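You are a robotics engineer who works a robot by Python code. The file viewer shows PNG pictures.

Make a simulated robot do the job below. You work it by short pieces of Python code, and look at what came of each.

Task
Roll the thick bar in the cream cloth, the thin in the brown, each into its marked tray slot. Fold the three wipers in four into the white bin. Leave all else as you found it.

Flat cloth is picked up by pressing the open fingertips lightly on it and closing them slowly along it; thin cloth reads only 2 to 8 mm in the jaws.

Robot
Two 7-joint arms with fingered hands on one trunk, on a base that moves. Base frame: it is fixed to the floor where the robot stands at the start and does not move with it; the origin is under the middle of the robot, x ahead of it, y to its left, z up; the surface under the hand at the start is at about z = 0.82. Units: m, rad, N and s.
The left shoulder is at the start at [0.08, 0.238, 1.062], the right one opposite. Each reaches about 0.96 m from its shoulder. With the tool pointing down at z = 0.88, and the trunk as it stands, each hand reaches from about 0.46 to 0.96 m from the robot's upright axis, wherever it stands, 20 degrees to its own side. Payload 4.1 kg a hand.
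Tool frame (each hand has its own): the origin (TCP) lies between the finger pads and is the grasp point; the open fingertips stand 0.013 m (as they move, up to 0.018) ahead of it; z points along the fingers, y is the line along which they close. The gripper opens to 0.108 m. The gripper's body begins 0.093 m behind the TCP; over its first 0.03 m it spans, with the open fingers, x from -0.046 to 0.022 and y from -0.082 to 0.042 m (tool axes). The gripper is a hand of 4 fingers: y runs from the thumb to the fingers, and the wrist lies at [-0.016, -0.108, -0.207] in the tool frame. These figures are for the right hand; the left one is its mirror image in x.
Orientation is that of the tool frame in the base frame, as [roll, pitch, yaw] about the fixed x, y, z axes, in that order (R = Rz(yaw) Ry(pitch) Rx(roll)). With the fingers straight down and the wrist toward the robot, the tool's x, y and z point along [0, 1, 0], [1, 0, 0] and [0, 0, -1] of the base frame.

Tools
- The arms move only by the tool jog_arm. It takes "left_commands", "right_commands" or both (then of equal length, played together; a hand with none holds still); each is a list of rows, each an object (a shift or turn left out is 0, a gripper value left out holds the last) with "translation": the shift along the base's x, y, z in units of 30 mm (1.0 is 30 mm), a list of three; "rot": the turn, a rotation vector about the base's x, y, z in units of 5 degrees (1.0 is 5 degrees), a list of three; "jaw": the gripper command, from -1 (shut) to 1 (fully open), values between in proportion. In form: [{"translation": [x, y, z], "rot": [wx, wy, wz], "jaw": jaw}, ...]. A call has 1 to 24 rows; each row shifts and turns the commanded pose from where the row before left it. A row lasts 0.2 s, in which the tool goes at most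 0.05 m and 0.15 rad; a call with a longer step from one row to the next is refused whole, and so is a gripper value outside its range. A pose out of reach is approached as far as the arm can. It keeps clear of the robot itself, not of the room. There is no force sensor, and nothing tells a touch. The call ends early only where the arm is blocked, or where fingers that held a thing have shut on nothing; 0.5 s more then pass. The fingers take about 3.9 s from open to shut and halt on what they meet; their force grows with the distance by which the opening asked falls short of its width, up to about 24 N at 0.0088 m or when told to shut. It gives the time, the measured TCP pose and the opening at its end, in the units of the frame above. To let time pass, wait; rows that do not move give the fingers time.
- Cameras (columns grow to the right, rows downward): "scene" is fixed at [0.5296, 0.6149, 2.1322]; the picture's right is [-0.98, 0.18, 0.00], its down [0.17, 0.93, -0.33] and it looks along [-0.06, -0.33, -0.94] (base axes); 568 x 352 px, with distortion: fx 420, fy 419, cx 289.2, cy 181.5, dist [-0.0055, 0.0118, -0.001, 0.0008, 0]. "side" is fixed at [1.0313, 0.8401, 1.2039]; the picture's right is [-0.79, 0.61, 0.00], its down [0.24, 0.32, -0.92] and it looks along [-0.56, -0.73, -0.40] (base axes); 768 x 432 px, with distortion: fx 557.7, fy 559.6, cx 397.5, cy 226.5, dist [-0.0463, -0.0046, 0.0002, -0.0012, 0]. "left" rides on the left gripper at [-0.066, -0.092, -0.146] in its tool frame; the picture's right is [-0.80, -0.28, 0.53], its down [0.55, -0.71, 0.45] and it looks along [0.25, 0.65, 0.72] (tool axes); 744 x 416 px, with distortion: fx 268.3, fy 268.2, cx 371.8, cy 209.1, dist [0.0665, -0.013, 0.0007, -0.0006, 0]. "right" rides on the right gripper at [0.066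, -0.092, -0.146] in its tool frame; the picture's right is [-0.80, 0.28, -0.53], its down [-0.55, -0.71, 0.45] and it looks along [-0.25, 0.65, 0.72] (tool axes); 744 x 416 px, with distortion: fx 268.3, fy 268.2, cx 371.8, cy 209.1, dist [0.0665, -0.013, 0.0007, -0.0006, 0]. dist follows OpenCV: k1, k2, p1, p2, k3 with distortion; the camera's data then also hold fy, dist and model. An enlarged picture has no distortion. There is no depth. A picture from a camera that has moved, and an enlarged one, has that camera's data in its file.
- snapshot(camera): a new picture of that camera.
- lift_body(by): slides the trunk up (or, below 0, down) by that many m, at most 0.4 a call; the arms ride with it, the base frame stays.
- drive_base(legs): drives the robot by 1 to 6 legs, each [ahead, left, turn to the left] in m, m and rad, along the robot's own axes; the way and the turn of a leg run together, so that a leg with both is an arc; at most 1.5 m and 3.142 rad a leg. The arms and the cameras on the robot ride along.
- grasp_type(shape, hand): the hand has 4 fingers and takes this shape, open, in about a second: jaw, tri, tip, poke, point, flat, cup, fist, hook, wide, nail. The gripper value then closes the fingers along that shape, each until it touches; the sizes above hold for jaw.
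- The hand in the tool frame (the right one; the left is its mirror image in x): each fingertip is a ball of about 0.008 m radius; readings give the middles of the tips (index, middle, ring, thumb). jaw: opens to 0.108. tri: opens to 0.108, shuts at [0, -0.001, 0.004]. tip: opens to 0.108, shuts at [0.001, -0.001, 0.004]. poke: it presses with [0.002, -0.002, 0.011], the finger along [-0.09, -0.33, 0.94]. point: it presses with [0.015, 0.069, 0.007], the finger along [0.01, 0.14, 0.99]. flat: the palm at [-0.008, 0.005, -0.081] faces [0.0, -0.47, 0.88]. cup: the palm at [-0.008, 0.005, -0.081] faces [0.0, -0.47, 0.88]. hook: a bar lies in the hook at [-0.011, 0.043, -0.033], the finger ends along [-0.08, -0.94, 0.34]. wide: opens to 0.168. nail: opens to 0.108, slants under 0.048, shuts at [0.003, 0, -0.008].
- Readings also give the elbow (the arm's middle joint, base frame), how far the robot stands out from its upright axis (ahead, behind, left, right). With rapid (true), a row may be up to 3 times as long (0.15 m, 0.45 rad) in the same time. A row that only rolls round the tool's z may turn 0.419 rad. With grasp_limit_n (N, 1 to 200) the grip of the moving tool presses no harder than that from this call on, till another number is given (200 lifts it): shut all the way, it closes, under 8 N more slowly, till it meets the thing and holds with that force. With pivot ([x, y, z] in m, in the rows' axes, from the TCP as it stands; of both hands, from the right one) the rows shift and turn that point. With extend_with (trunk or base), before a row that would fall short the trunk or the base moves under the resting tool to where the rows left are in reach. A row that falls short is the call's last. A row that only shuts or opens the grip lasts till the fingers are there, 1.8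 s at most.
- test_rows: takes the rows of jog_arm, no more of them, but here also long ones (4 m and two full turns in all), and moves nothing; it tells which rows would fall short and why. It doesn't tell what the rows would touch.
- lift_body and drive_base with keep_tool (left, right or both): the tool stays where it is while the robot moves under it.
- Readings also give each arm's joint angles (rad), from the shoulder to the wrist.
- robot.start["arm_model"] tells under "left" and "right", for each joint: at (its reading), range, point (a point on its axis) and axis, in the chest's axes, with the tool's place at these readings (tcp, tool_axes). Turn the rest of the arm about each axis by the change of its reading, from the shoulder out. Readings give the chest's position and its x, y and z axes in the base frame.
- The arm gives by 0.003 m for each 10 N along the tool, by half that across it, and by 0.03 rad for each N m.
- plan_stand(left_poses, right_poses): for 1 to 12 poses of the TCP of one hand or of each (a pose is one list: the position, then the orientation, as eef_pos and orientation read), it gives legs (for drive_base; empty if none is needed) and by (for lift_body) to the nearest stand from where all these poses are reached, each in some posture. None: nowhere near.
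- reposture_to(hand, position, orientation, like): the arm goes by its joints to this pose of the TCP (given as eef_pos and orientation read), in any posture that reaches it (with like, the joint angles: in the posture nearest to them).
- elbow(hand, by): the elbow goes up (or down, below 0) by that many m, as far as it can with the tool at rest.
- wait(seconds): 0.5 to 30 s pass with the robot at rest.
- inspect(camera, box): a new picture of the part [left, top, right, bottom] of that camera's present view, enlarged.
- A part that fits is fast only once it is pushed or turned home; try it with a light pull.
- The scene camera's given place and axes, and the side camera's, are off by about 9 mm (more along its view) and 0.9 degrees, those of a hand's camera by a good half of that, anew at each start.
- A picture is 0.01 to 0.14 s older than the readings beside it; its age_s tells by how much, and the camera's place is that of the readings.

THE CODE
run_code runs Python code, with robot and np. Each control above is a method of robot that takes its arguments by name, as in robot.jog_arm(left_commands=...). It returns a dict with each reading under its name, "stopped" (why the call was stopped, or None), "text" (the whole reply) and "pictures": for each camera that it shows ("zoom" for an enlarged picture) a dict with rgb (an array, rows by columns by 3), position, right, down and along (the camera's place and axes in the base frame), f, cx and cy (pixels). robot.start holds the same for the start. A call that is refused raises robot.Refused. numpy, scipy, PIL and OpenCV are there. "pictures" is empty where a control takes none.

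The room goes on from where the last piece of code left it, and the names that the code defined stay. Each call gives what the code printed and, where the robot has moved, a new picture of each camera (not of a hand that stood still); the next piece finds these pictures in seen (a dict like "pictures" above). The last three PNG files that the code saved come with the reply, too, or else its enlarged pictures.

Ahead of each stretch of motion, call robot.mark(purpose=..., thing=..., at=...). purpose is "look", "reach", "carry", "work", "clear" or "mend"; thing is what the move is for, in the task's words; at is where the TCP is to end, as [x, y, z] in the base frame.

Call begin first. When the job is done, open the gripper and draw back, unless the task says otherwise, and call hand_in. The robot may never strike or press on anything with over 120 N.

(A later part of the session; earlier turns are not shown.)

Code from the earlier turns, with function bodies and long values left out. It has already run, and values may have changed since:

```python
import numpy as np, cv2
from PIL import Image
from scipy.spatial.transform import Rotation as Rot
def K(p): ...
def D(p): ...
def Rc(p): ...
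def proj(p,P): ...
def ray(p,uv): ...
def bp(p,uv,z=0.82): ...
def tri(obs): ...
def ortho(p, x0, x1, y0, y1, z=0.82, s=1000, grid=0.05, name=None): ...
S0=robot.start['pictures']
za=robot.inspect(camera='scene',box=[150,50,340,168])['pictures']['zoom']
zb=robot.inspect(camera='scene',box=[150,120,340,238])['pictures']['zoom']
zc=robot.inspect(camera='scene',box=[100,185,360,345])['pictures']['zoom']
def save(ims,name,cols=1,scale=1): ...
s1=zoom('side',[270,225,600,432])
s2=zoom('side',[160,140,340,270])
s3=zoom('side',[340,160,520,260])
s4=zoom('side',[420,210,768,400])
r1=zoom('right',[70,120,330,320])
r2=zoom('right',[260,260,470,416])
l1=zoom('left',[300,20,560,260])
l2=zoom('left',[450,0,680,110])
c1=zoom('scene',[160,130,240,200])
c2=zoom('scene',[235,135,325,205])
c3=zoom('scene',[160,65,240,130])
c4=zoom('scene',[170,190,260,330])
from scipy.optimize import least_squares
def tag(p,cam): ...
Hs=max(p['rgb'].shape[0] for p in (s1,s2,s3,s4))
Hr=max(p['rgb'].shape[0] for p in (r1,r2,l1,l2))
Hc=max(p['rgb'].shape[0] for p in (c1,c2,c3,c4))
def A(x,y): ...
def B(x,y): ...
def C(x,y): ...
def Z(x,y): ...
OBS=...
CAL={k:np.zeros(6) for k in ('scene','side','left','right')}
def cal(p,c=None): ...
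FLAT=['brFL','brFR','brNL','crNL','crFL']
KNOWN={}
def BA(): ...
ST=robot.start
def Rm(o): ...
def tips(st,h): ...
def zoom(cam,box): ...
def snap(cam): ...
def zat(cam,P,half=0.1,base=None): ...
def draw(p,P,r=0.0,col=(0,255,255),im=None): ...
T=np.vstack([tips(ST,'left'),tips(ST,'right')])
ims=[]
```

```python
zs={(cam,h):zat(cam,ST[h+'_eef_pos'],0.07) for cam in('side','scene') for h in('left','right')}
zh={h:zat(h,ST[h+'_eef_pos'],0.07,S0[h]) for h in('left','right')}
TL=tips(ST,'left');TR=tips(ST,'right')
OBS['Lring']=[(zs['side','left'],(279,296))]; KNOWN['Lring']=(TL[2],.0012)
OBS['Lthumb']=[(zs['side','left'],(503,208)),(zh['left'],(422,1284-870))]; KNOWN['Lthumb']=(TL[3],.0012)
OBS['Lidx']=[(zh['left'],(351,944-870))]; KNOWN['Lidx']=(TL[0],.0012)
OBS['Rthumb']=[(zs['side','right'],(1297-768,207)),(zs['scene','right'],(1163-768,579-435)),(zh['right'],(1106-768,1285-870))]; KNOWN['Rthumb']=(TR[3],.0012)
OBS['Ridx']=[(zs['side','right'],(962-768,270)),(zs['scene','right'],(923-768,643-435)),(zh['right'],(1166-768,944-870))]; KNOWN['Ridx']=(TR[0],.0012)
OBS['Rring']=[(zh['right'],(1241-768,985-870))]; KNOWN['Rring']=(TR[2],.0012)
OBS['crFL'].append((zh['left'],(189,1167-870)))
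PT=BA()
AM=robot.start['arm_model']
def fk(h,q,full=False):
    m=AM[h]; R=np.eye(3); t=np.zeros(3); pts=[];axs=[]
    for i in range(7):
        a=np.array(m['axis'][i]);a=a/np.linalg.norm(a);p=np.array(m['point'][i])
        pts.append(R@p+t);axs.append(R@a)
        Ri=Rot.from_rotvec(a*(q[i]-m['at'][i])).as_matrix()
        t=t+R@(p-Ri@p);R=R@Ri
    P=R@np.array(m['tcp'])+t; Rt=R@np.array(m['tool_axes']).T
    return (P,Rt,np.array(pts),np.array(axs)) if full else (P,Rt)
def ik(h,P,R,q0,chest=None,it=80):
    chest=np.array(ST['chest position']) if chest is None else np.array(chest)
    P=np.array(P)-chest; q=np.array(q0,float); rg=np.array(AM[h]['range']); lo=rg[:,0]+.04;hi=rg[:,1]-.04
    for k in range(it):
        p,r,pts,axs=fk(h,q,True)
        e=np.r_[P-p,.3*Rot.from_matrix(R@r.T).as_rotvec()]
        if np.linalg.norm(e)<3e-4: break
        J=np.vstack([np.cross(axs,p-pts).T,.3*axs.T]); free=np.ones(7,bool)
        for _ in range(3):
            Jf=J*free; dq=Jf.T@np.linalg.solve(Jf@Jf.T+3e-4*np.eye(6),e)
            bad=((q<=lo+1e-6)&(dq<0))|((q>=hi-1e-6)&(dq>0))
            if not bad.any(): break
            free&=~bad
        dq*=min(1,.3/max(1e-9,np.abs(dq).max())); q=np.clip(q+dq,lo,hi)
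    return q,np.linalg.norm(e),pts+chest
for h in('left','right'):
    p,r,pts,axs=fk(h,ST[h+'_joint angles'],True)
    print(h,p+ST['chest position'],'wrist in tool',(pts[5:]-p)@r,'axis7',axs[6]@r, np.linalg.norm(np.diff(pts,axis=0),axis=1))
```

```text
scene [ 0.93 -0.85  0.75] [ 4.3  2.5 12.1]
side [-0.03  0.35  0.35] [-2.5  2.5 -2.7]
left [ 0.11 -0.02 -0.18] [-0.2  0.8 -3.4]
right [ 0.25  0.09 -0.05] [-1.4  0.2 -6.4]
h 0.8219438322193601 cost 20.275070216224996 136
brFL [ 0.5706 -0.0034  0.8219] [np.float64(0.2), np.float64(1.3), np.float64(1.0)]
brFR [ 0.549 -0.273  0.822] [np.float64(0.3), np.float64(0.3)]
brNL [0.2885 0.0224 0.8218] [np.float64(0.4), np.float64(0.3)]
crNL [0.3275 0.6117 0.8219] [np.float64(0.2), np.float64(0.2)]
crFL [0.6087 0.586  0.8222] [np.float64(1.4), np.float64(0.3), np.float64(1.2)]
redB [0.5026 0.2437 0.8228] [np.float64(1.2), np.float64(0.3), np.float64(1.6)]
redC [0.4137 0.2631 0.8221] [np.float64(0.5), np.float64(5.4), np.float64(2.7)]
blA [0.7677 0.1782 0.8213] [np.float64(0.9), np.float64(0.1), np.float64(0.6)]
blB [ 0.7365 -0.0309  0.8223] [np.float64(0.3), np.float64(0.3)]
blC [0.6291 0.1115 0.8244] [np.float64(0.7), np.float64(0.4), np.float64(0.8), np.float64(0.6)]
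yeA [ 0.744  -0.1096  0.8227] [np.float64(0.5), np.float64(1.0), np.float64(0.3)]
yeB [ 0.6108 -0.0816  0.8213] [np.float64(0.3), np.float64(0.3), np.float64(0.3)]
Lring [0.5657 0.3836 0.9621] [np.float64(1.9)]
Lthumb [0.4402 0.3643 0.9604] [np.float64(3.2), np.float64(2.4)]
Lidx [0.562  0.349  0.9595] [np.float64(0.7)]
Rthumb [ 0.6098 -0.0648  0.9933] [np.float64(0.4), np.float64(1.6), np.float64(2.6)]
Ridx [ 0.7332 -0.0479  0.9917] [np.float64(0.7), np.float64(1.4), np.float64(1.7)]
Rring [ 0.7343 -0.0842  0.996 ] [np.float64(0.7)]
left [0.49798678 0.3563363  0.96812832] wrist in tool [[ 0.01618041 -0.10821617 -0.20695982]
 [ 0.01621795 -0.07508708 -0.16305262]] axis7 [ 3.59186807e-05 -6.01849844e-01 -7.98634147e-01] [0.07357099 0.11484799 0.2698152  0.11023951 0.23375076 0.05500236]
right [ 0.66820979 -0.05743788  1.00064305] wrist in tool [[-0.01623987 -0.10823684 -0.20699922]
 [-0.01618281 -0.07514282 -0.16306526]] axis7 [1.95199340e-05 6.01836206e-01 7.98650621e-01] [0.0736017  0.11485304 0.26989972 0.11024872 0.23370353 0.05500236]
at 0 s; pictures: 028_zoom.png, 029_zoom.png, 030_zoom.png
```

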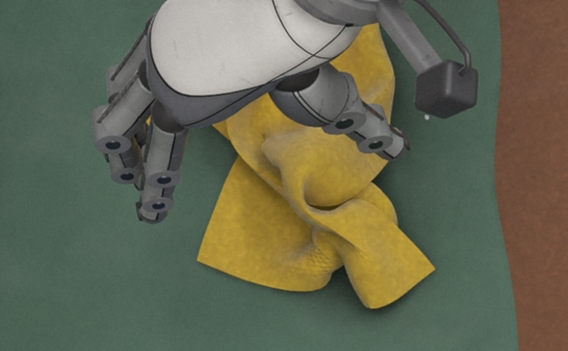

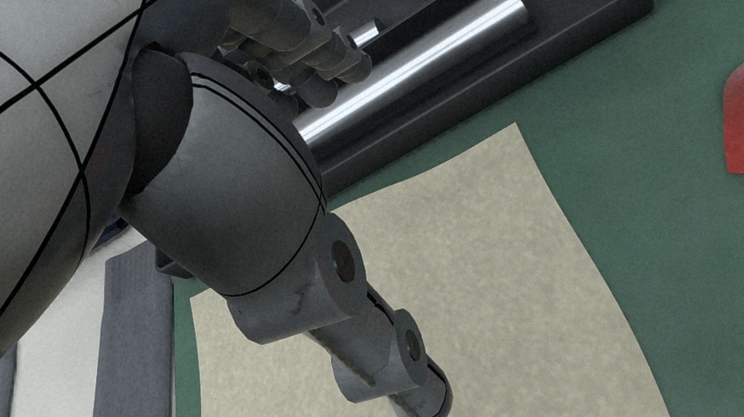

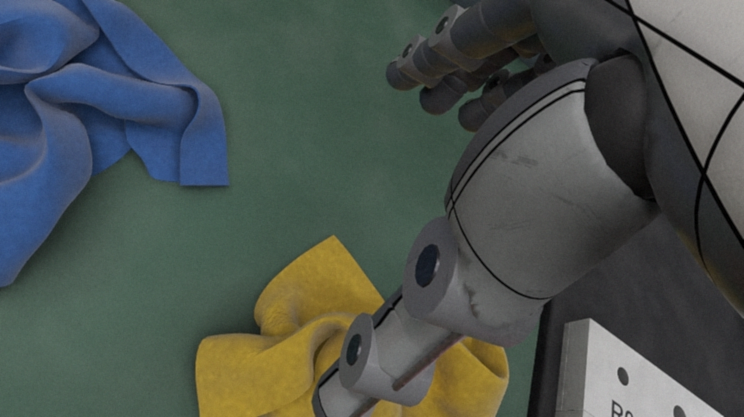

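```python
def gridim(p,step=50):
    im=p['rgb'].copy()
    for x in range(0,im.shape[1],step): cv2.line(im,(x,0),(x,6),(0,255,255),1)
    for y in range(0,im.shape[0],step): cv2.line(im,(0,y),(6,y),(0,255,255),1)
    return im
# thick bar: rough model overlay
def cyl(a,b,r,n=24):
    a=np.array(a);b=np.array(b);u=(b-a)/np.linalg.norm(b-a);v=np.cross(u,[0,0,1]);v/=np.linalg.norm(v);w=np.cross(v,u)
    t=np.linspace(0,2*np.pi,n,endpoint=False)[:,None]
    ring=r*(np.cos(t)*v+np.sin(t)*w)
    return np.vstack([a+ring,b+ring])
def dots(p,P,im=None,col=(0,255,255)):
    im=(p['rgb'] if im is None else im).copy()
    for u in proj(cal(p),P):
        if u[0]>-1000: cv2.circle(im,(int(round(u[0])),int(round(u[1]))),1,col,-1)
    return im
print('thick end top (side)',[bp(cal(s1),(416,195),z).round(4) for z in(0.85,0.855)])
print('thick end flat',bp(cal(s1),[(395,247),(437,234)],0.824).round(4))
print('thin end flat',bp(cal(s1),[(428,426),(463,413)],0.824).round(4))
X,e=tri([(cal(s1),(664,303)),(cal(c4),C(1204,877)[1])]);print('tray NL rim',X,e)
X,e=tri([(cal(s1),(259,29)),(cal(c4),C(1175,473)[1]),(cal(l1),(504,637-417))]);print('tray NR rim',X,e)
X,e=tri([(cal(s1),(158,62)),(cal(c4),C(1090,481)[1]),(cal(l1),(441,579-417))]);print('divider R',X,e)
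X,e=tri([(cal(s2),(1190-768,347)),(cal(c4),C(978,481)[1]),(cal(l1),(372,471-417))]);print('bin NR rim',X,e)
print('thick',bp(cal(c4),[C(1134,535)[1],C(1146,724)[1],C(1117,535)[1],C(1152,534)[1]],0.84).round(4))
print('thin',bp(cal(c4),[C(1083,642)[1],C(1075,864)[1],C(1072,642)[1],C(1094,642)[1]],0.835).round(4))
TK=np.array([[0.653,0.269,0.838],[0.659,0.449,0.838]]); TN=np.array([[0.714,0.363,0.833],[0.741,0.561,0.833]])
P=np.vstack([cyl(*TK,0.017),cyl(*TN,0.011)])
b1=zat('side',TK[1],0.05);b2=zat('side',TN[1],0.05);b3=zat('side',TK[0],0.08);b4=zat('scene',TK.mean(0),0.11);b5=zat('scene',TN.mean(0),0.11);b6=zat('left',TK[0],0.06,S0['left'])
save([dots(b,P) for b in(b1,b2,b3,b6,b4,b5)],'a.png',2)
```

```text
thick end top (side) [array([[0.6579, 0.4462, 0.85  ]]), array([[0.6633, 0.4518, 0.855 ]])]
thick end flat [[0.6742 0.4487 0.824 ]
 [0.6473 0.4535 0.824 ]]
thin end flat [[0.751  0.5586 0.824 ]
 [0.733  0.5622 0.824 ]]
tray NL rim [0.62813956 0.59021041 0.85259347] [0.0018845712340846655, 0.0018845712340846963]
tray NR rim [0.60251513 0.21664258 0.85079717] [0.0008235932537022769, 0.0023626359383782593, 0.0028861464203092163]
divider R [0.6840861  0.21237781 0.8463762 ] [0.00036561614627374667, 0.001061221942041233, 0.0008798983939262879]
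bin NR rim [0.78089343 0.20625663 0.89093978] [0.0025263545150766256, 0.0012217913733872739, 0.003536438157433444]
thick [[0.6493 0.2703 0.84  ]
 [0.6614 0.4497 0.84  ]
 [0.6654 0.2675 0.84  ]
 [0.6322 0.2723 0.84  ]]
thin [[0.7102 0.3634 0.835 ]
 [0.7405 0.5602 0.835 ]
 [0.7204 0.3616 0.835 ]
 [0.7001 0.3652 0.835 ]]
at 0 s; pictures: a.png
```

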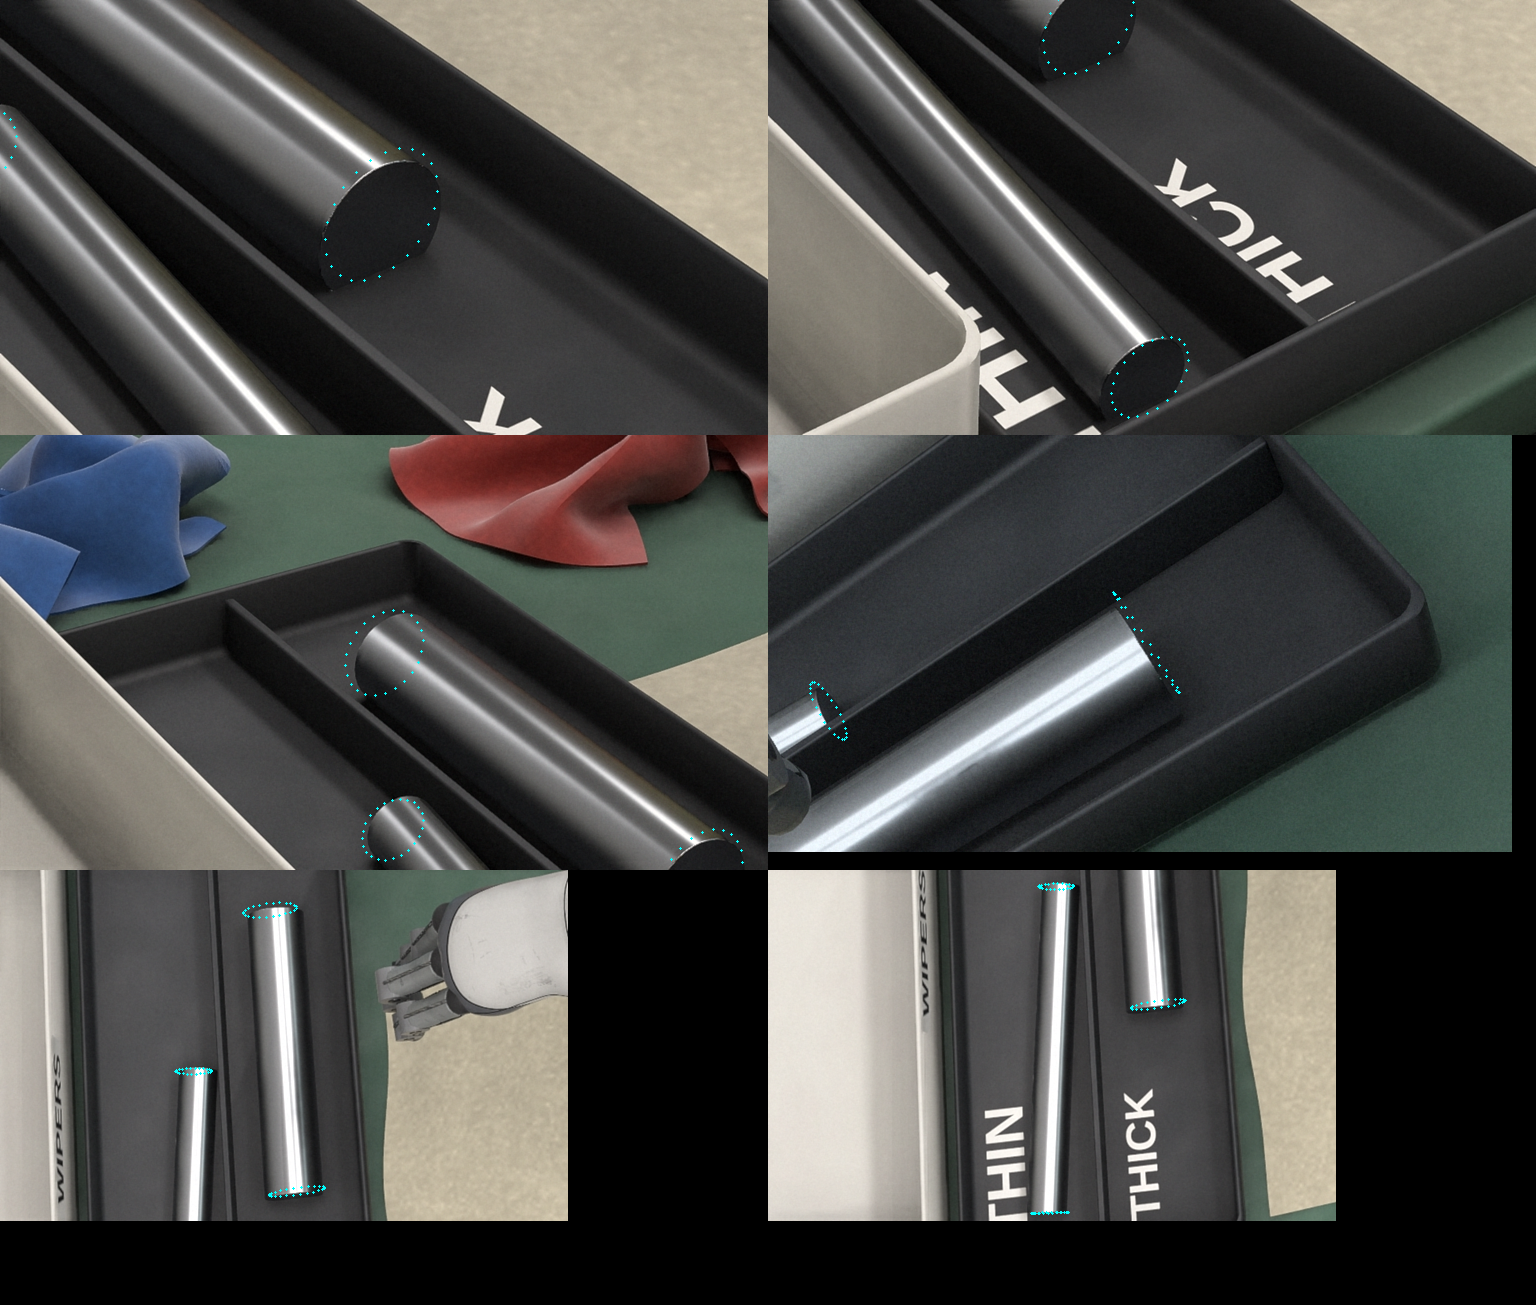

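```python
def RT(yaw=0,pitch=0,roll=0):
    # yaw: heading of tool y (deg); pitch>0: fingers point forward; roll about heading
    B=np.array([[0,1,0],[1,0,0],[0,0,-1.]]).T
    return Rot.from_euler('z',yaw,degrees=True).as_matrix()@Rot.from_euler('x',roll,degrees=True).as_matrix()@Rot.from_euler('y',-pitch,degrees=True).as_matrix()@B
def pose(h): return np.array(ST[h+'_eef_pos'],float),Rm(ST[h+'_orientation'])
JW={'left':0.108,'right':0.108}
from scipy.interpolate import PchipInterpolator
def path(h,wps,smooth=True):
    # wps: (P,R,width,rows); None keeps the last
    P,R=pose(h); Ps=[P];Rs=[R];Ws=[JW[h]];ts=[0]
    for p,r,w,n in wps:
        Ps.append(Ps[-1] if p is None else np.array(p,float));Rs.append(Rs[-1] if r is None else r);Ws.append(Ws[-1] if w is None else w);ts.append(ts[-1]+n)
    t=np.arange(ts[-1]+1)
    PP=PchipInterpolator(ts,np.array(Ps))(t) if smooth and len(ts)>2 else np.array([np.interp(t,ts,np.array(Ps)[:,i]) for i in range(3)]).T
    from scipy.spatial.transform import Slerp
    RR=Slerp(ts,Rot.from_matrix(np.array(Rs)))(t).as_matrix()
    return PP,RR,np.interp(t,ts,Ws)
def torows(PP,RR,WW):
    return [dict(translation=((PP[i]-PP[i-1])/0.03).tolist(),rot=(Rot.from_matrix(RR[i]@RR[i-1].T).as_rotvec()/np.radians(5)).tolist(),jaw=float(np.clip(2*WW[i]/0.108-1,-1,1))) for i in range(1,len(PP))]
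def upd(r,show=True):
    global ST
    ST={**ST,**{k:v for k,v in r.items() if k!='pictures'}}
    for k,p in r.get('pictures',{}).items(): tag(p,k)
    if r.get('stopped'): print('STOPPED',r['stopped'])
    if show: status()
    return r
def ypr(R):
    B=np.array([[0,1,0],[1,0,0],[0,0,-1.]]).T
    a=Rot.from_matrix(R@B.T).as_euler('ZXY',degrees=True); return np.array([a[0],-a[2],a[1]]).round(1)
def status():
    for h in('left','right'):
        print(h,np.round(ST[h+'_eef_pos'],4),'ypr',ypr(pose(h)[1]),'w',ST[h+'_gripper_width'],'q',np.round(ST[h+'_joint angles'],2))
    print('t',ST['time'],'base',ST['robot x, y, heading'],'chest',ST['chest position'])
def mkrows(L,R,smooth=True):
    rows={}
    for h,w in(('left',L),('right',R)):
        if w: rows[h]=torows(*path(h,w,smooth))
    n=max(len(v) for v in rows.values())
    for h in rows:
        while len(rows[h])<n: rows[h].append(dict(translation=[0,0,0],rot=[0,0,0],jaw=rows[h][-1]['jaw']))
        a=max(np.linalg.norm(r['translation'])*.03 for r in rows[h]); b=max(np.linalg.norm(r['rot'])*np.radians(5) for r in rows[h])
        if a>.0499 or b>.1499: print('too fast',h,round(a,4),round(b,3))
    return rows,n
def test(L=None,R=None,smooth=True):
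    rows,n=mkrows(L,R,smooth)
    k=(n+23)//24
    if k>1:
        for h in rows:
            o=[]
            for i in range(0,n,k):
                g=rows[h][i:i+k]; rr=Rot.identity()
                for x in g: rr=Rot.from_rotvec(np.array(x['rot'])*np.radians(5))*rr
                o.append(dict(translation=np.sum([x['translation'] for x in g],0).tolist(),rot=(rr.as_rotvec()/np.radians(5)).tolist(),jaw=g[-1]['jaw']))
            rows[h]=o
    r=robot.test_rows(**{h+'_commands':v for h,v in rows.items()}); print(r['text']); return r
def move(L=None,R=None,smooth=True,show=True,**kw):
    rows,n=mkrows(L,R,smooth)
    for i in range(0,n,24):
        r=robot.jog_arm(**{h+'_commands':v[i:i+24] for h,v in rows.items()},**kw)
        for h in rows: JW[h]=(rows[h][i:i+24][-1]['jaw']+1)*.054
        upd(r,False)
        extra=[l for l in r['text'].split('\n') if not any(l.startswith(s) for s in('time','left_','right_','trunk','robot x','stands','chest','at '))]
        if extra: print(extra)
        if r.get('stopped'): break
    if show: status()
    return r
sc=cal(S0['scene'])
fl=ortho(sc,-1.3,0.4,-1.0,1.1,z=0.0,s=400,grid=0.2)
zt=zoom('scene',[230,50,370,330])
tb=ortho(cal(zt),0.22,0.66,-0.36,0.68,z=0.821,s=1400)
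save([tb],'a.png'); save([fl],'b.png')
print(bp(cal(s4),[(1466-768,662-435),(1200-768,510-435)],0.82),bp(cal(za),[Z(731,21)[1],Z(803,520)[1]],0.82),bp(cal(zc),Z(828,1468)[1],0.82))
```

```text
[[0.31303173 0.62573358 0.82      ]
 [0.24805163 0.40725105 0.82      ]] [[ 0.25201154 -0.27046345  0.82      ]
 [ 0.28391768  0.16471818  0.82      ]] [[0.31153025 0.62612614 0.82      ]]
at 0 s; pictures: a.png, b.png
```

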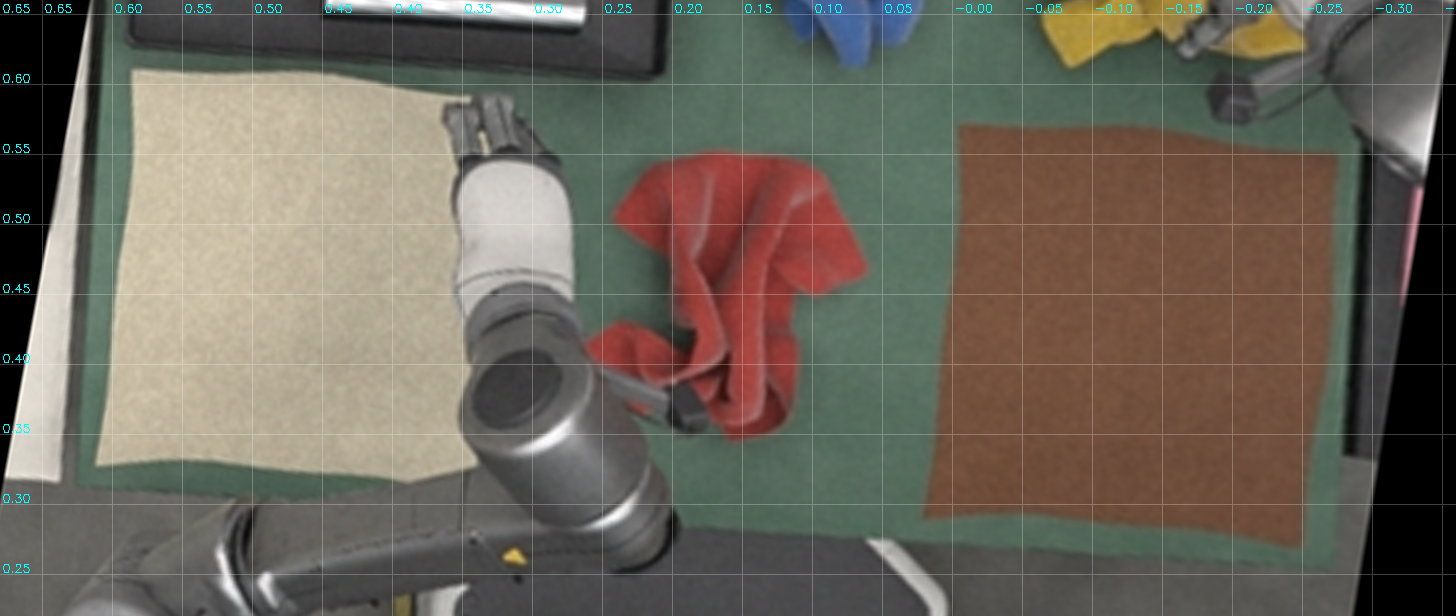

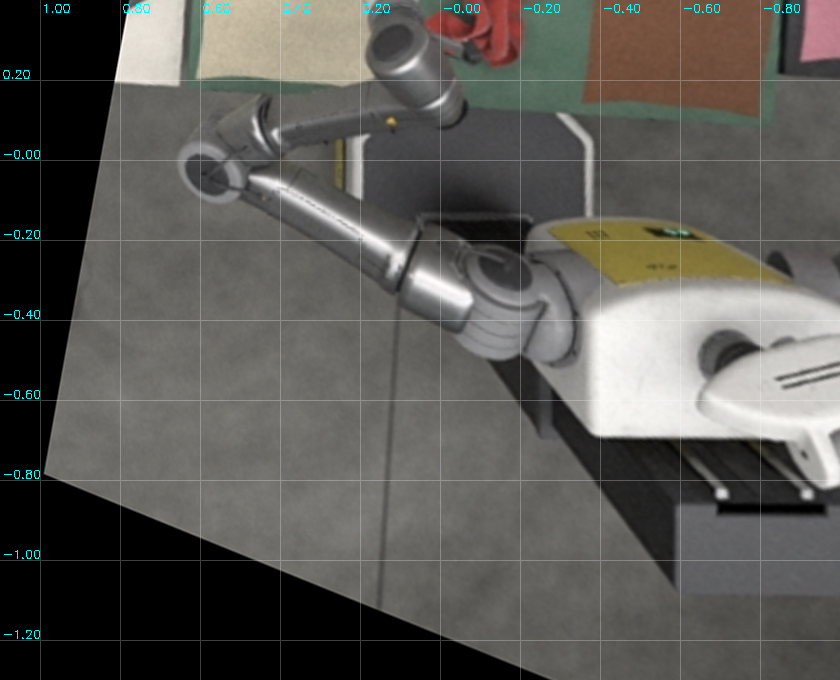

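```python
TH=np.radians(-3.83); U=np.array([np.cos(TH),np.sin(TH),0]); V=np.array([-np.sin(TH),np.cos(TH),0]); O=np.array([0.270,0,0]); YB=-3.83
def W(u,v,z): return O+u*U+v*V+np.array([0,0,z])
def UV(P):
    P=np.asarray(P,float)-O; return np.stack([P@U,P@V,P[...,2]],-1).round(4)
for k in FLAT: print(k,UV(PT[k]))
print('crFR',UV(bp(cal(zh['left']),(515,123),0.822)),'crNR',UV(bp(cal(s4),(313,62),0.822)))
R0=RT(YB)
test(L=[(W(0.125,0.464,0.86),R0,0.108,5),(W(0.125,0.464,0.832),R0,None,3),(W(0.075,0.464,0.832),R0,None,5),(W(0.09,0.46,0.88),R0,None,2),([0.6555,0.356,0.90],R0,0.04,7),([0.6555,0.356,0.84],R0,0.04,2)])
print(robot.plan_stand(left_poses=[list(W(-0.005,0.585,0.825))+list(Rot.from_matrix(RT(YB,62)).as_euler('xyz')),list(W(0.08,0.585,0.85))+list(Rot.from_matrix(RT(YB,-20)).as_euler('xyz'))],right_poses=[list(W(-0.005,0.357,0.825))+list(Rot.from_matrix(RT(YB,62)).as_euler('xyz')),list(W(0.08,0.357,0.85))+list(Rot.from_matrix(RT(YB,-20)).as_euler('xyz'))]))
```

```text
brFL [0.3002 0.0167 0.8219]
brFR [ 0.2966 -0.2537  0.822 ]
brNL [0.017  0.0236 0.8218]
crNL [0.0165 0.6142 0.8219]
crFL [0.2988 0.6074 0.8222]
crFR [[0.2954 0.3354 0.822 ]] crNR [[0.0121 0.3422 0.822 ]]
too fast left 0.0573 0.013
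every row is in reach
left fingertips at the last pose, as now bent (base frame): [[0.714, 0.342, 0.837], [0.717, 0.361, 0.837], [0.718, 0.379, 0.841], [0.594, 0.366, 0.839]]
{'stopped': None, 'text': 'legs: [[-0.15, 0.15, 0.0]]\nby: 0.0', 'legs': [[-0.15, 0.15, 0.0]], 'by': 0.0, 'pictures': {}}
at 0 s; pictures: scene, side
```

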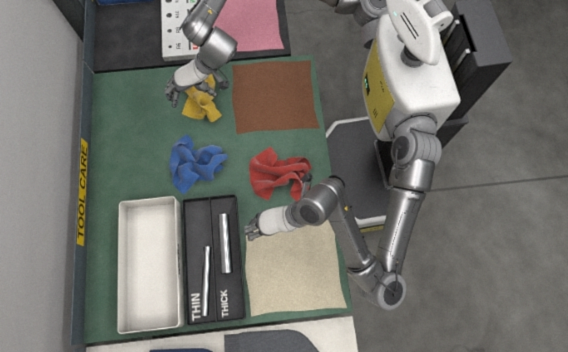

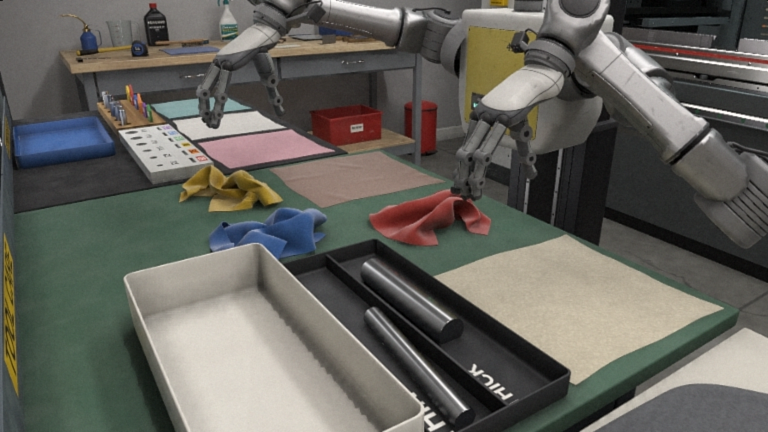

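```python
robot.mark(purpose='reach',thing='cream cloth',at=W(0.122,0.467,0.832).tolist())
r=move(L=[(W(0.122,0.467,0.855),R0,0.108,6),(W(0.122,0.467,0.832),R0,None,4)])
print(tips(ST,'left').round(4),ST['left_fingertips'],ST['left_elbow'])
print(r['text'])
save([zat('side',W(0.122,0.467,0.83),0.06)],'a.png',1,1.5)
```

```text
["left joints allow a turn about the tool's z of: [4.014, -0.175]"]
left [0.422  0.4567 0.8333] ypr [-3.8  0.1  0.2] w 0.1078 q [-0.42  1.26  0.39  2.5   1.02 -1.23  0.63]
right [ 0.6719 -0.0566  0.9953] ypr [-0.1 -0.1 -0.1] w 0.1078 q [ 1.64  0.82 -1.13  1.56 -1.94  1.48 -2.06]
t 3.1 base [0.0026, 0.0022, -0.001] chest [0.0033, 0.0015, 1.0577]
[[0.4816 0.4438 0.8294]
 [0.4844 0.4629 0.8296]
 [0.4858 0.4799 0.8331]
 [0.3616 0.468  0.8308]] [[-0.009, 0.0603, 0.004], [0.0103, 0.0618, 0.0038], [0.0273, 0.0621, 0.0004], [0.0073, -0.061, 0.0024]] [0.003, 0.605, 0.96]
time: 3.1
left_eef_pos: [0.422, 0.4567, 0.8333]
left_orientation: [3.14, -0.004, 1.505]
left_gripper_width: 0.1078
left_shape: jaw
left_fingertips: [[-0.009, 0.0603, 0.004], [0.0103, 0.0618, 0.0038], [0.0273, 0.0621, 0.0004], [0.0073, -0.061, 0.0024]]
left_joint angles: [-0.415, 1.26, 0.387, 2.498, 1.016, -1.232, 0.632]
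left_elbow: [0.003, 0.605, 0.96]
right_eef_pos: [0.6719, -0.0566, 0.9953]
right_orientation: [-3.14, 0.002, 1.569]
right_gripper_width: 0.1078
right_shape: jaw
right_fingertips: [[0.0088, 0.0607, 0.0044], [-0.0105, 0.0627, 0.0041], [-0.0279, 0.0619, -0.0008], [-0.0073, -0.0612, 0.0019]]
right_joint angles: [1.637, 0.82, -1.126, 1.557, -1.941, 1.478, -2.063]
right_elbow: [0.437, -0.38, 1.164]
left joints allow a turn about the tool's z of: [4.014, -0.175]
trunk travel left (down, up): [-0.566, 0.374]
robot x, y, heading: [0.0026, 0.0022, -0.001]
stands out: [0.75, 0.29, 0.69, 0.45]
chest position: [0.0033, 0.0015, 1.0577]
chest axes: [[1.0, 0.0, -0.0031], [0.0, 1.0, -0.0014], [0.0031, 0.0014, 1.0]]
at 3 s; pictures: scene, left, side, a.png
```

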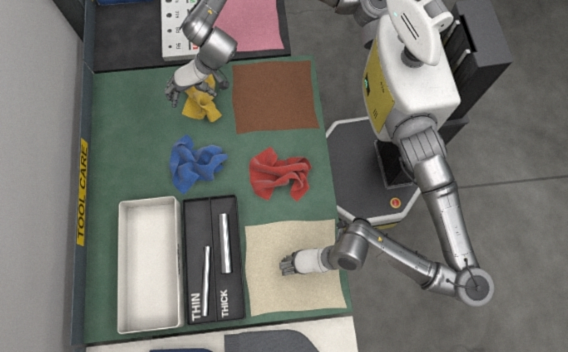

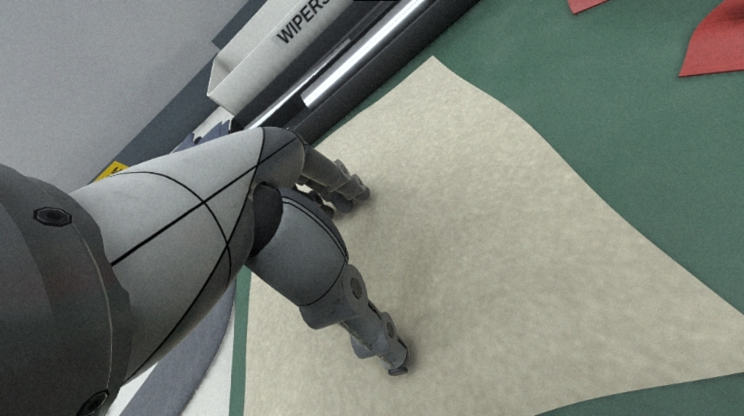

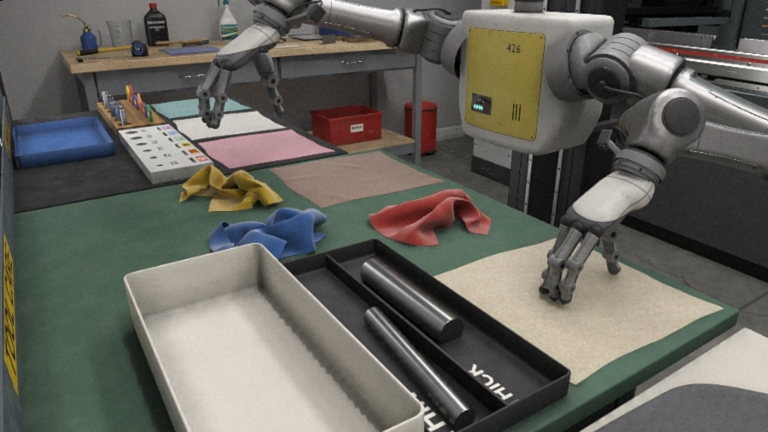

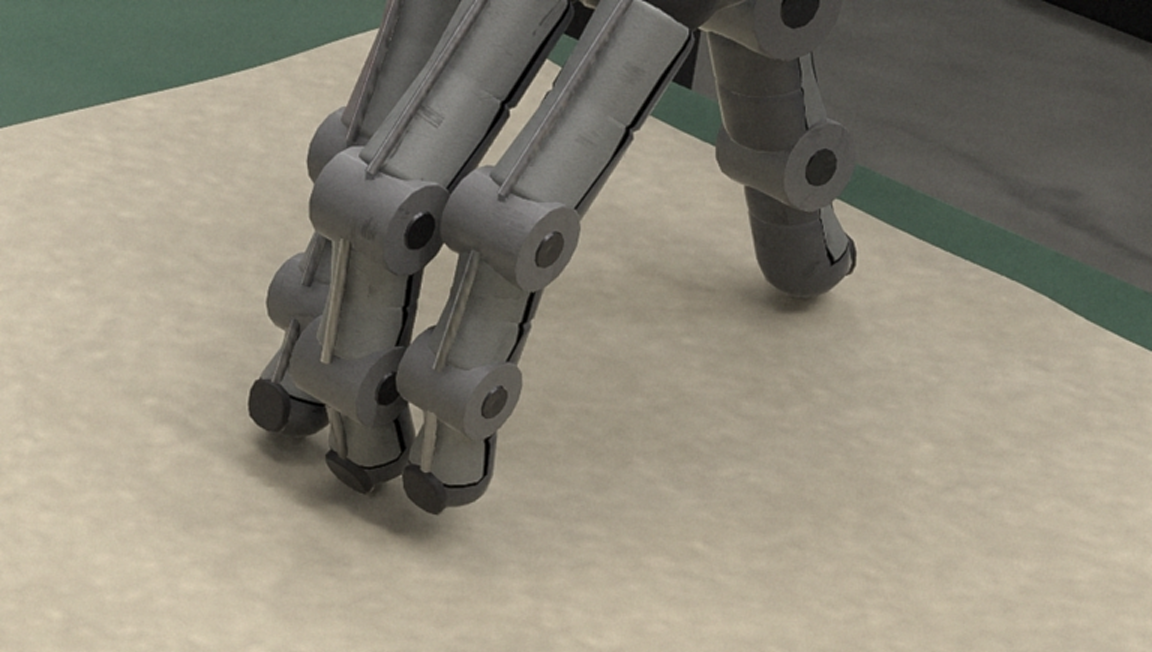

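```python
robot.mark(purpose='work',thing='cream cloth',at=W(0.074,0.467,0.831).tolist())
r=move(L=[(W(0.120,0.467,0.831),R0,0.108,1),(W(0.074,0.467,0.831),R0,None,6)])
print(tips(ST,'left').round(4),ST['left_fingertips'],ST['left_elbow'],UV(ST['left_eef_pos']))
def orthoB(p,u0,u1,v0,v1,z=0.822,s=1400,grid=0.05):
    q=dict(cal(p)); M=np.array([U,V,[0,0,1]])
    q['position']=M@(q['position']-O)
    for k in('right','down','along'): q[k]=M@q[k]
    return ortho(q,u0,u1,v0,v1,z,s,grid)
def top(u0,u1,v0,v1,z=0.822,s=1800,grid=0.05):
    c=cal(S0['scene']); uv=proj(c,[W(u,v,z) for u in(u0,u1) for v in(v0,v1)])
    box=[max(0,uv[:,0].min()),max(0,uv[:,1].min()),min(568,uv[:,0].max()),min(352,uv[:,1].max())]
    p=zoom('scene',box); return orthoB(p,u0,u1,v0,v1,z,s,grid)
save([top(-0.08,0.36,0.28,0.66)],'b.png')
save([zat('side',W(0.05,0.5,0.83),0.1)],'a.png',1,1.5)
```

```text
['left hand out of reach, approached as far as the arm can: row 7 (row 7: joint 1, 4 at its end (1 is at the shoulder); short by 0.007 m and 0.0 rad)', "left joints allow a turn about the tool's z of: [3.84, 0.0]"]
left [0.3831 0.4608 0.8322] ypr [-4.1  0.4 -0.4] w 0.1058 q [-1.16  1.53  0.74  2.52  0.87 -0.74  0.86]
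right [ 0.6719 -0.0568  0.9952] ypr [-0.1 -0.1 -0.1] w 0.1078 q [ 1.63  0.82 -1.13  1.56 -1.94  1.48 -2.06]
t 4.9 base [0.0026, 0.0022, -0.001] chest [0.0029, 0.0012, 1.0602]
[[0.4426 0.4475 0.8287]
 [0.4472 0.4663 0.8292]
 [0.447  0.4836 0.832 ]
 [0.3228 0.4724 0.8293]] [[-0.009, 0.0603, 0.004], [0.0101, 0.0635, 0.0033], [0.0273, 0.0621, 0.0004], [0.0073, -0.061, 0.0024]] [-0.038, 0.606, 1.121] [0.0821 0.4673 0.8322]
at 5 s; pictures: scene, left, side, b.png, a.png
```

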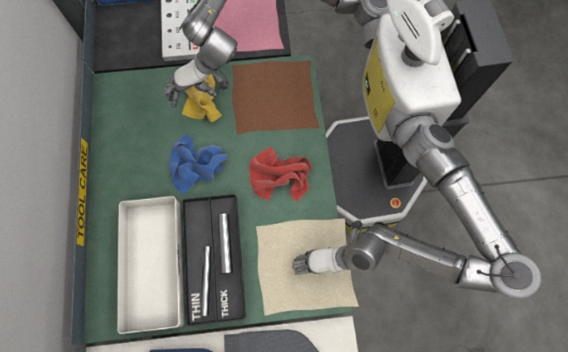

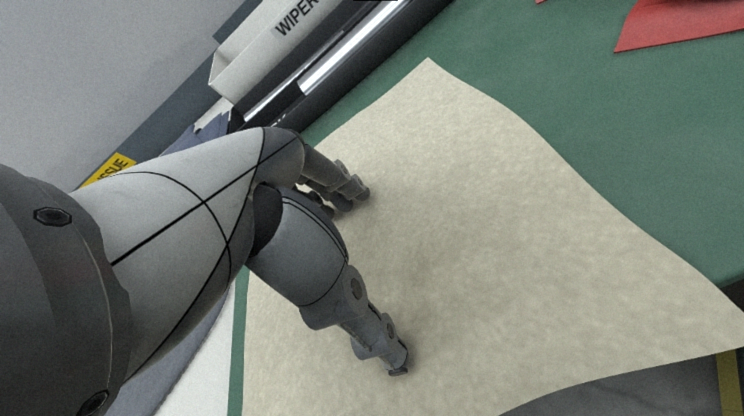

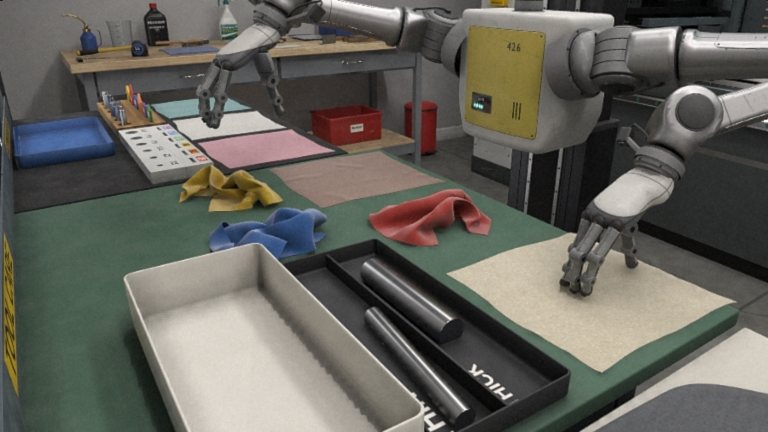

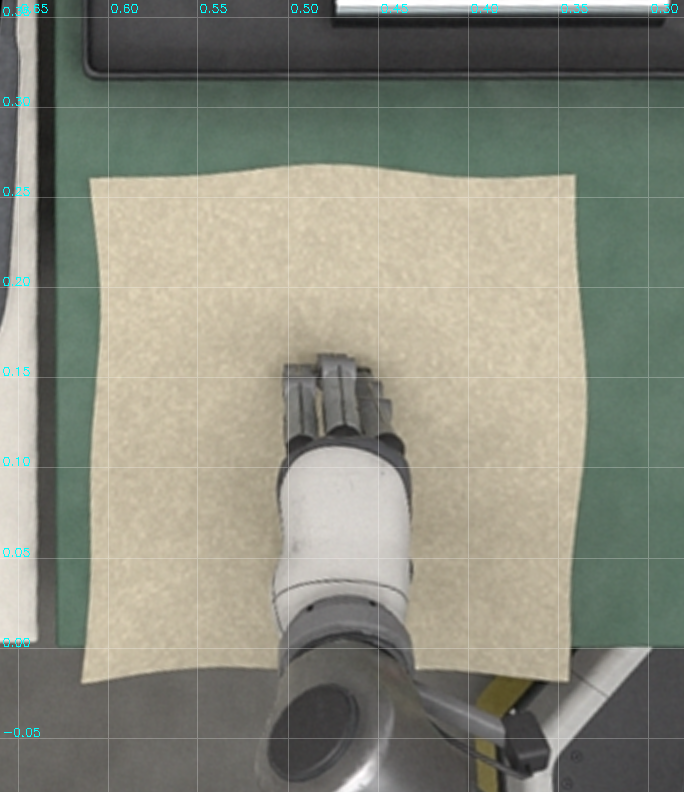

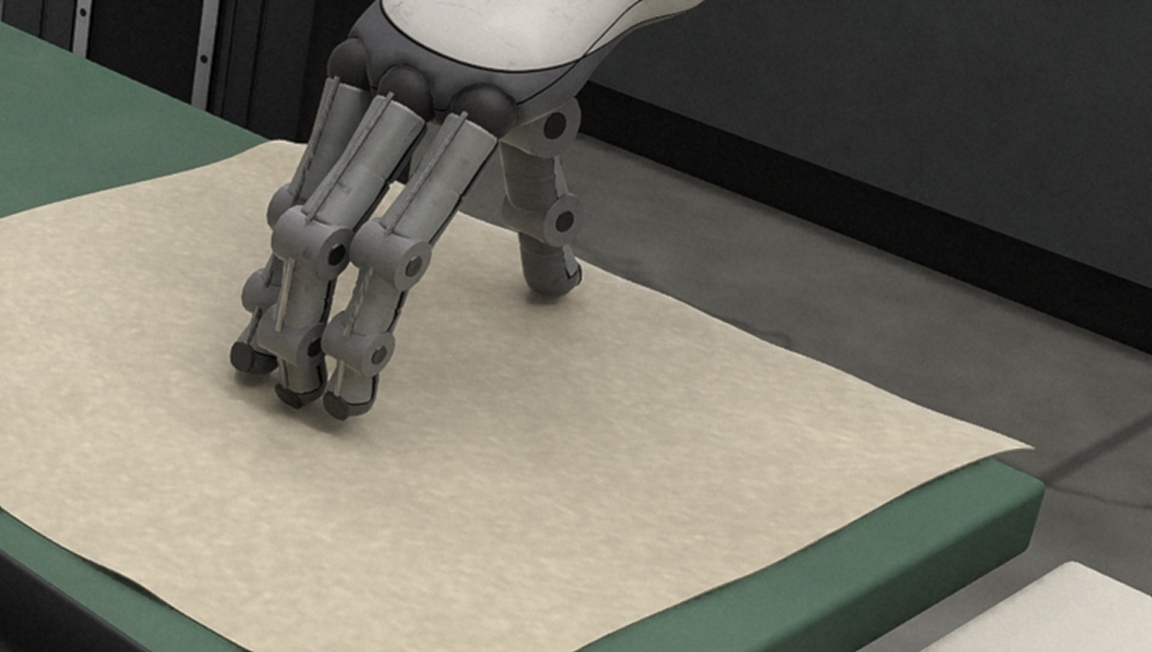

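```python
def tcp_for(X,R,t): return np.array(X)-R@np.array(t)
tt=np.array([0.0,0.061,0.004]); P,R=pose('left'); X=P+R@tt; print(UV(X))
R1=RT(YB,-7); u0,v0,_=UV(X)
p1=tcp_for(W(u0-0.013,v0,0.828),R1,tt)
wp=[(p1,R1,0.108,3)]
test(L=wp)
robot.mark(purpose='work',thing='cream cloth',at=p1.tolist())
r=move(L=wp,show=False)
print(UV(tips(ST,'left')))
Rb=RT(-3.4)
robot.mark(purpose='reach',thing='thick bar',at=[0.654,0.356,0.84])
r=move(L=[(pose('left')[0]+[0.004,0,0.02],R1,0.108,2),([0.52,0.42,0.90],Rb,0.075,6),([0.654,0.356,0.885],Rb,0.040,7)])
print(tips(ST,'left').round(4),ST['left_fingertips'],ST['left_elbow'])
save([top(-0.08,0.45,0.28,0.66)],'b.png')
save([zat('side',W(0.0,0.58,0.82),0.04),zat('side',[0.655,0.36,0.86],0.06),zat('left',[0.655,0.36,0.84],0.06)],'a.png',2)
```

```text
[0.1431 0.467  0.8286]
every row is in reach
left fingertips at the last pose, as now bent (base frame): [[0.429, 0.449, 0.826], [0.433, 0.468, 0.826], [0.433, 0.486, 0.83], [0.31, 0.473, 0.844]]
["left joints allow a turn about the tool's z of: [3.665, 0.0]"]
[[0.1296 0.4576 0.8289]
 [0.1301 0.477  0.8286]
 [0.132  0.4938 0.8323]
 [0.0095 0.4744 0.8448]]
["left joints allow a turn about the tool's z of: [0.175, -0.698]"]
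left [0.6527 0.3565 0.8827] ypr [-3.2 -0.8 -0.4] w 0.0394 q [-1.02  2.48  0.68  1.93  1.19 -0.46  1.25]
right [ 0.6715 -0.0564  0.9957] ypr [-0.1 -0.1 -0.1] w 0.1078 q [ 1.64  0.82 -1.13  1.56 -1.94  1.48 -2.06]
t 9.8 base [0.0026, 0.0022, -0.001] chest [0.0043, 0.0012, 1.059]
[[0.6787 0.3473 0.8787]
 [0.6802 0.3649 0.8786]
 [0.6824 0.3818 0.8826]
 [0.6245 0.3599 0.8798]] [[-0.0077, 0.0265, 0.0037], [0.0099, 0.027, 0.0037], [0.0269, 0.0282, -0.0005], [0.0018, -0.0283, 0.0033]] [0.265, 0.495, 1.256]
at 10 s; pictures: scene, left, side, b.png, a.png
```

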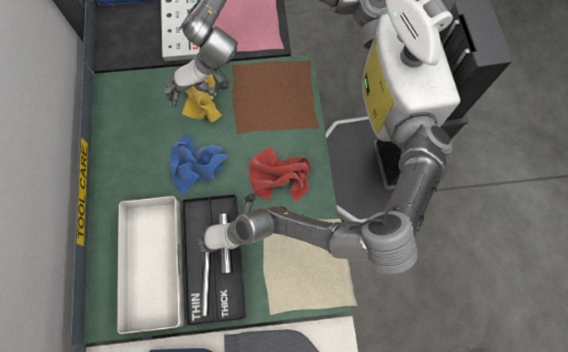

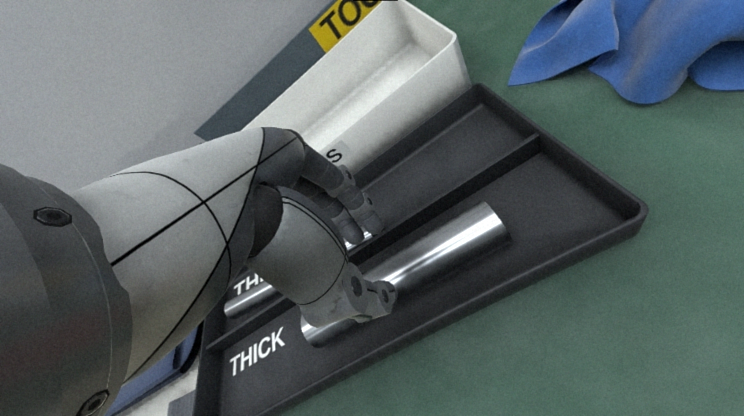

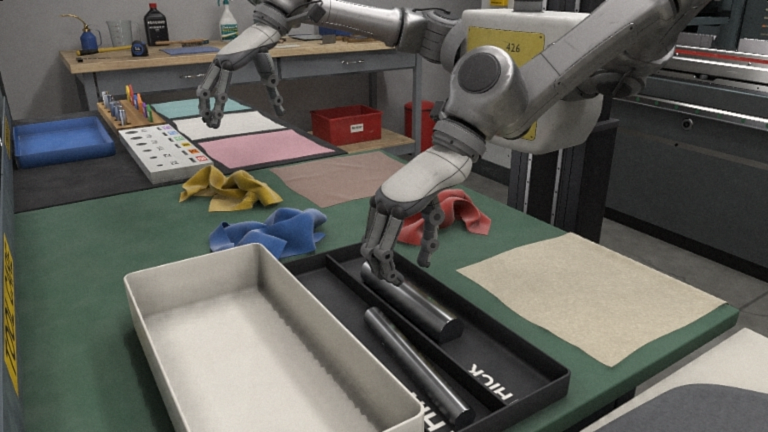

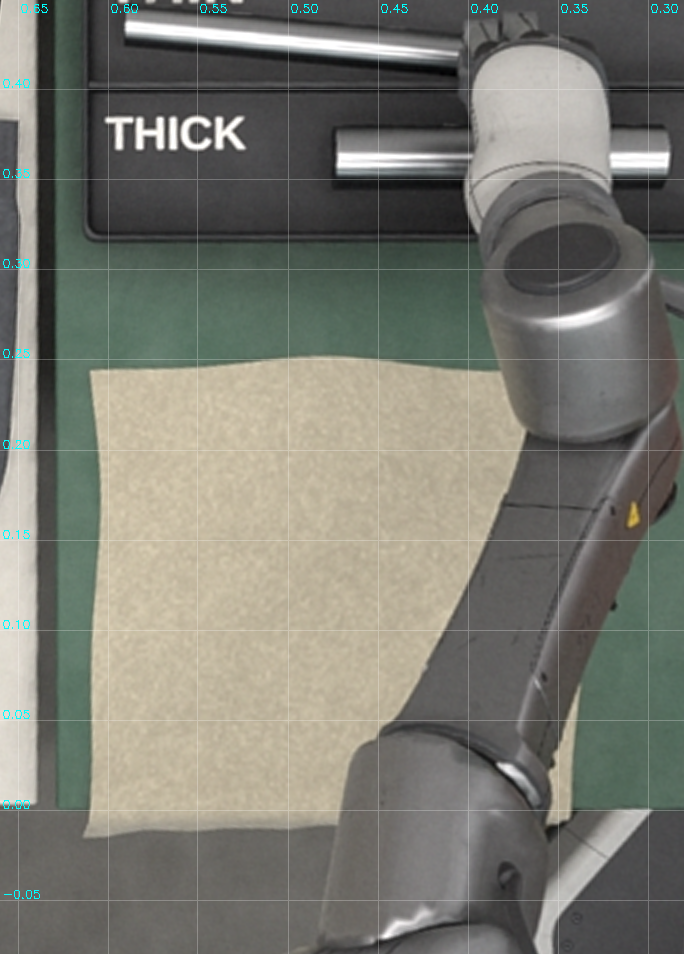

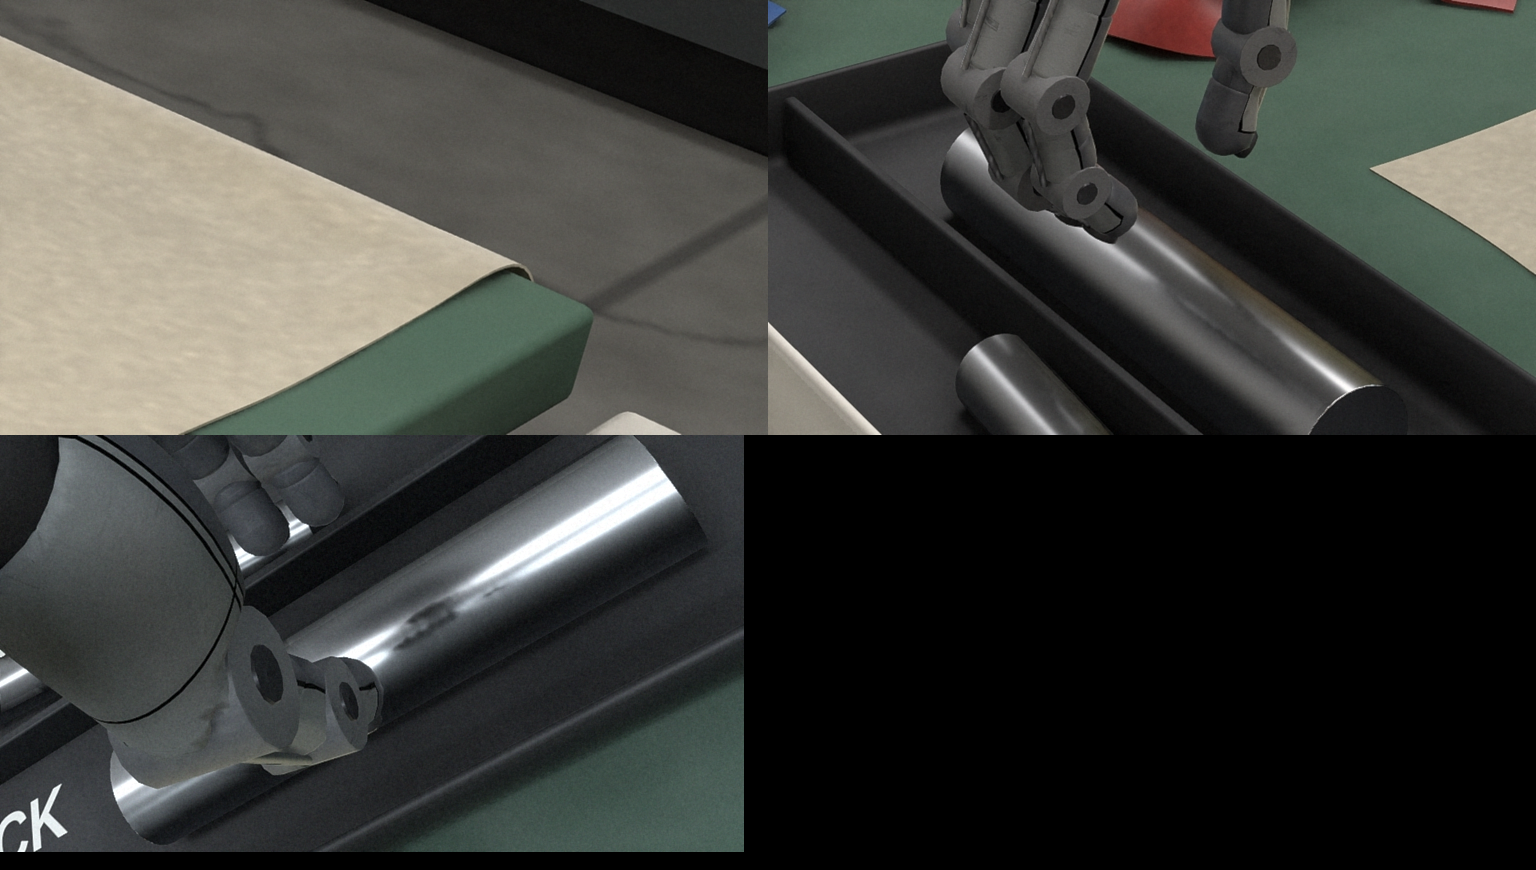

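```python
TK=np.array([[0.6503,0.2715,0.8355],[0.6605,0.4505,0.8355]])
dv=np.array([[0.684,0.2124,0.846]])+np.linspace(0,0.37,38)[:,None]*np.array([np.sin(np.radians(3.5)),np.cos(np.radians(3.5)),0])
rim=np.linspace([0.6025,0.2166,0.851],[0.6275,0.590,0.851],38)
P=np.vstack([cyl(*TK,0.017),dv,rim])
pl=zat('left',[0.655,0.34,0.84],0.08); ps=zat('side',[0.655,0.38,0.85],0.08)
save([draw(p,tips(ST,'left'),0.008,(255,0,255),dots(p,P)) for p in(pl,ps)],'a.png',1,1.6)
```

```text
at 10 s; pictures: a.png
```

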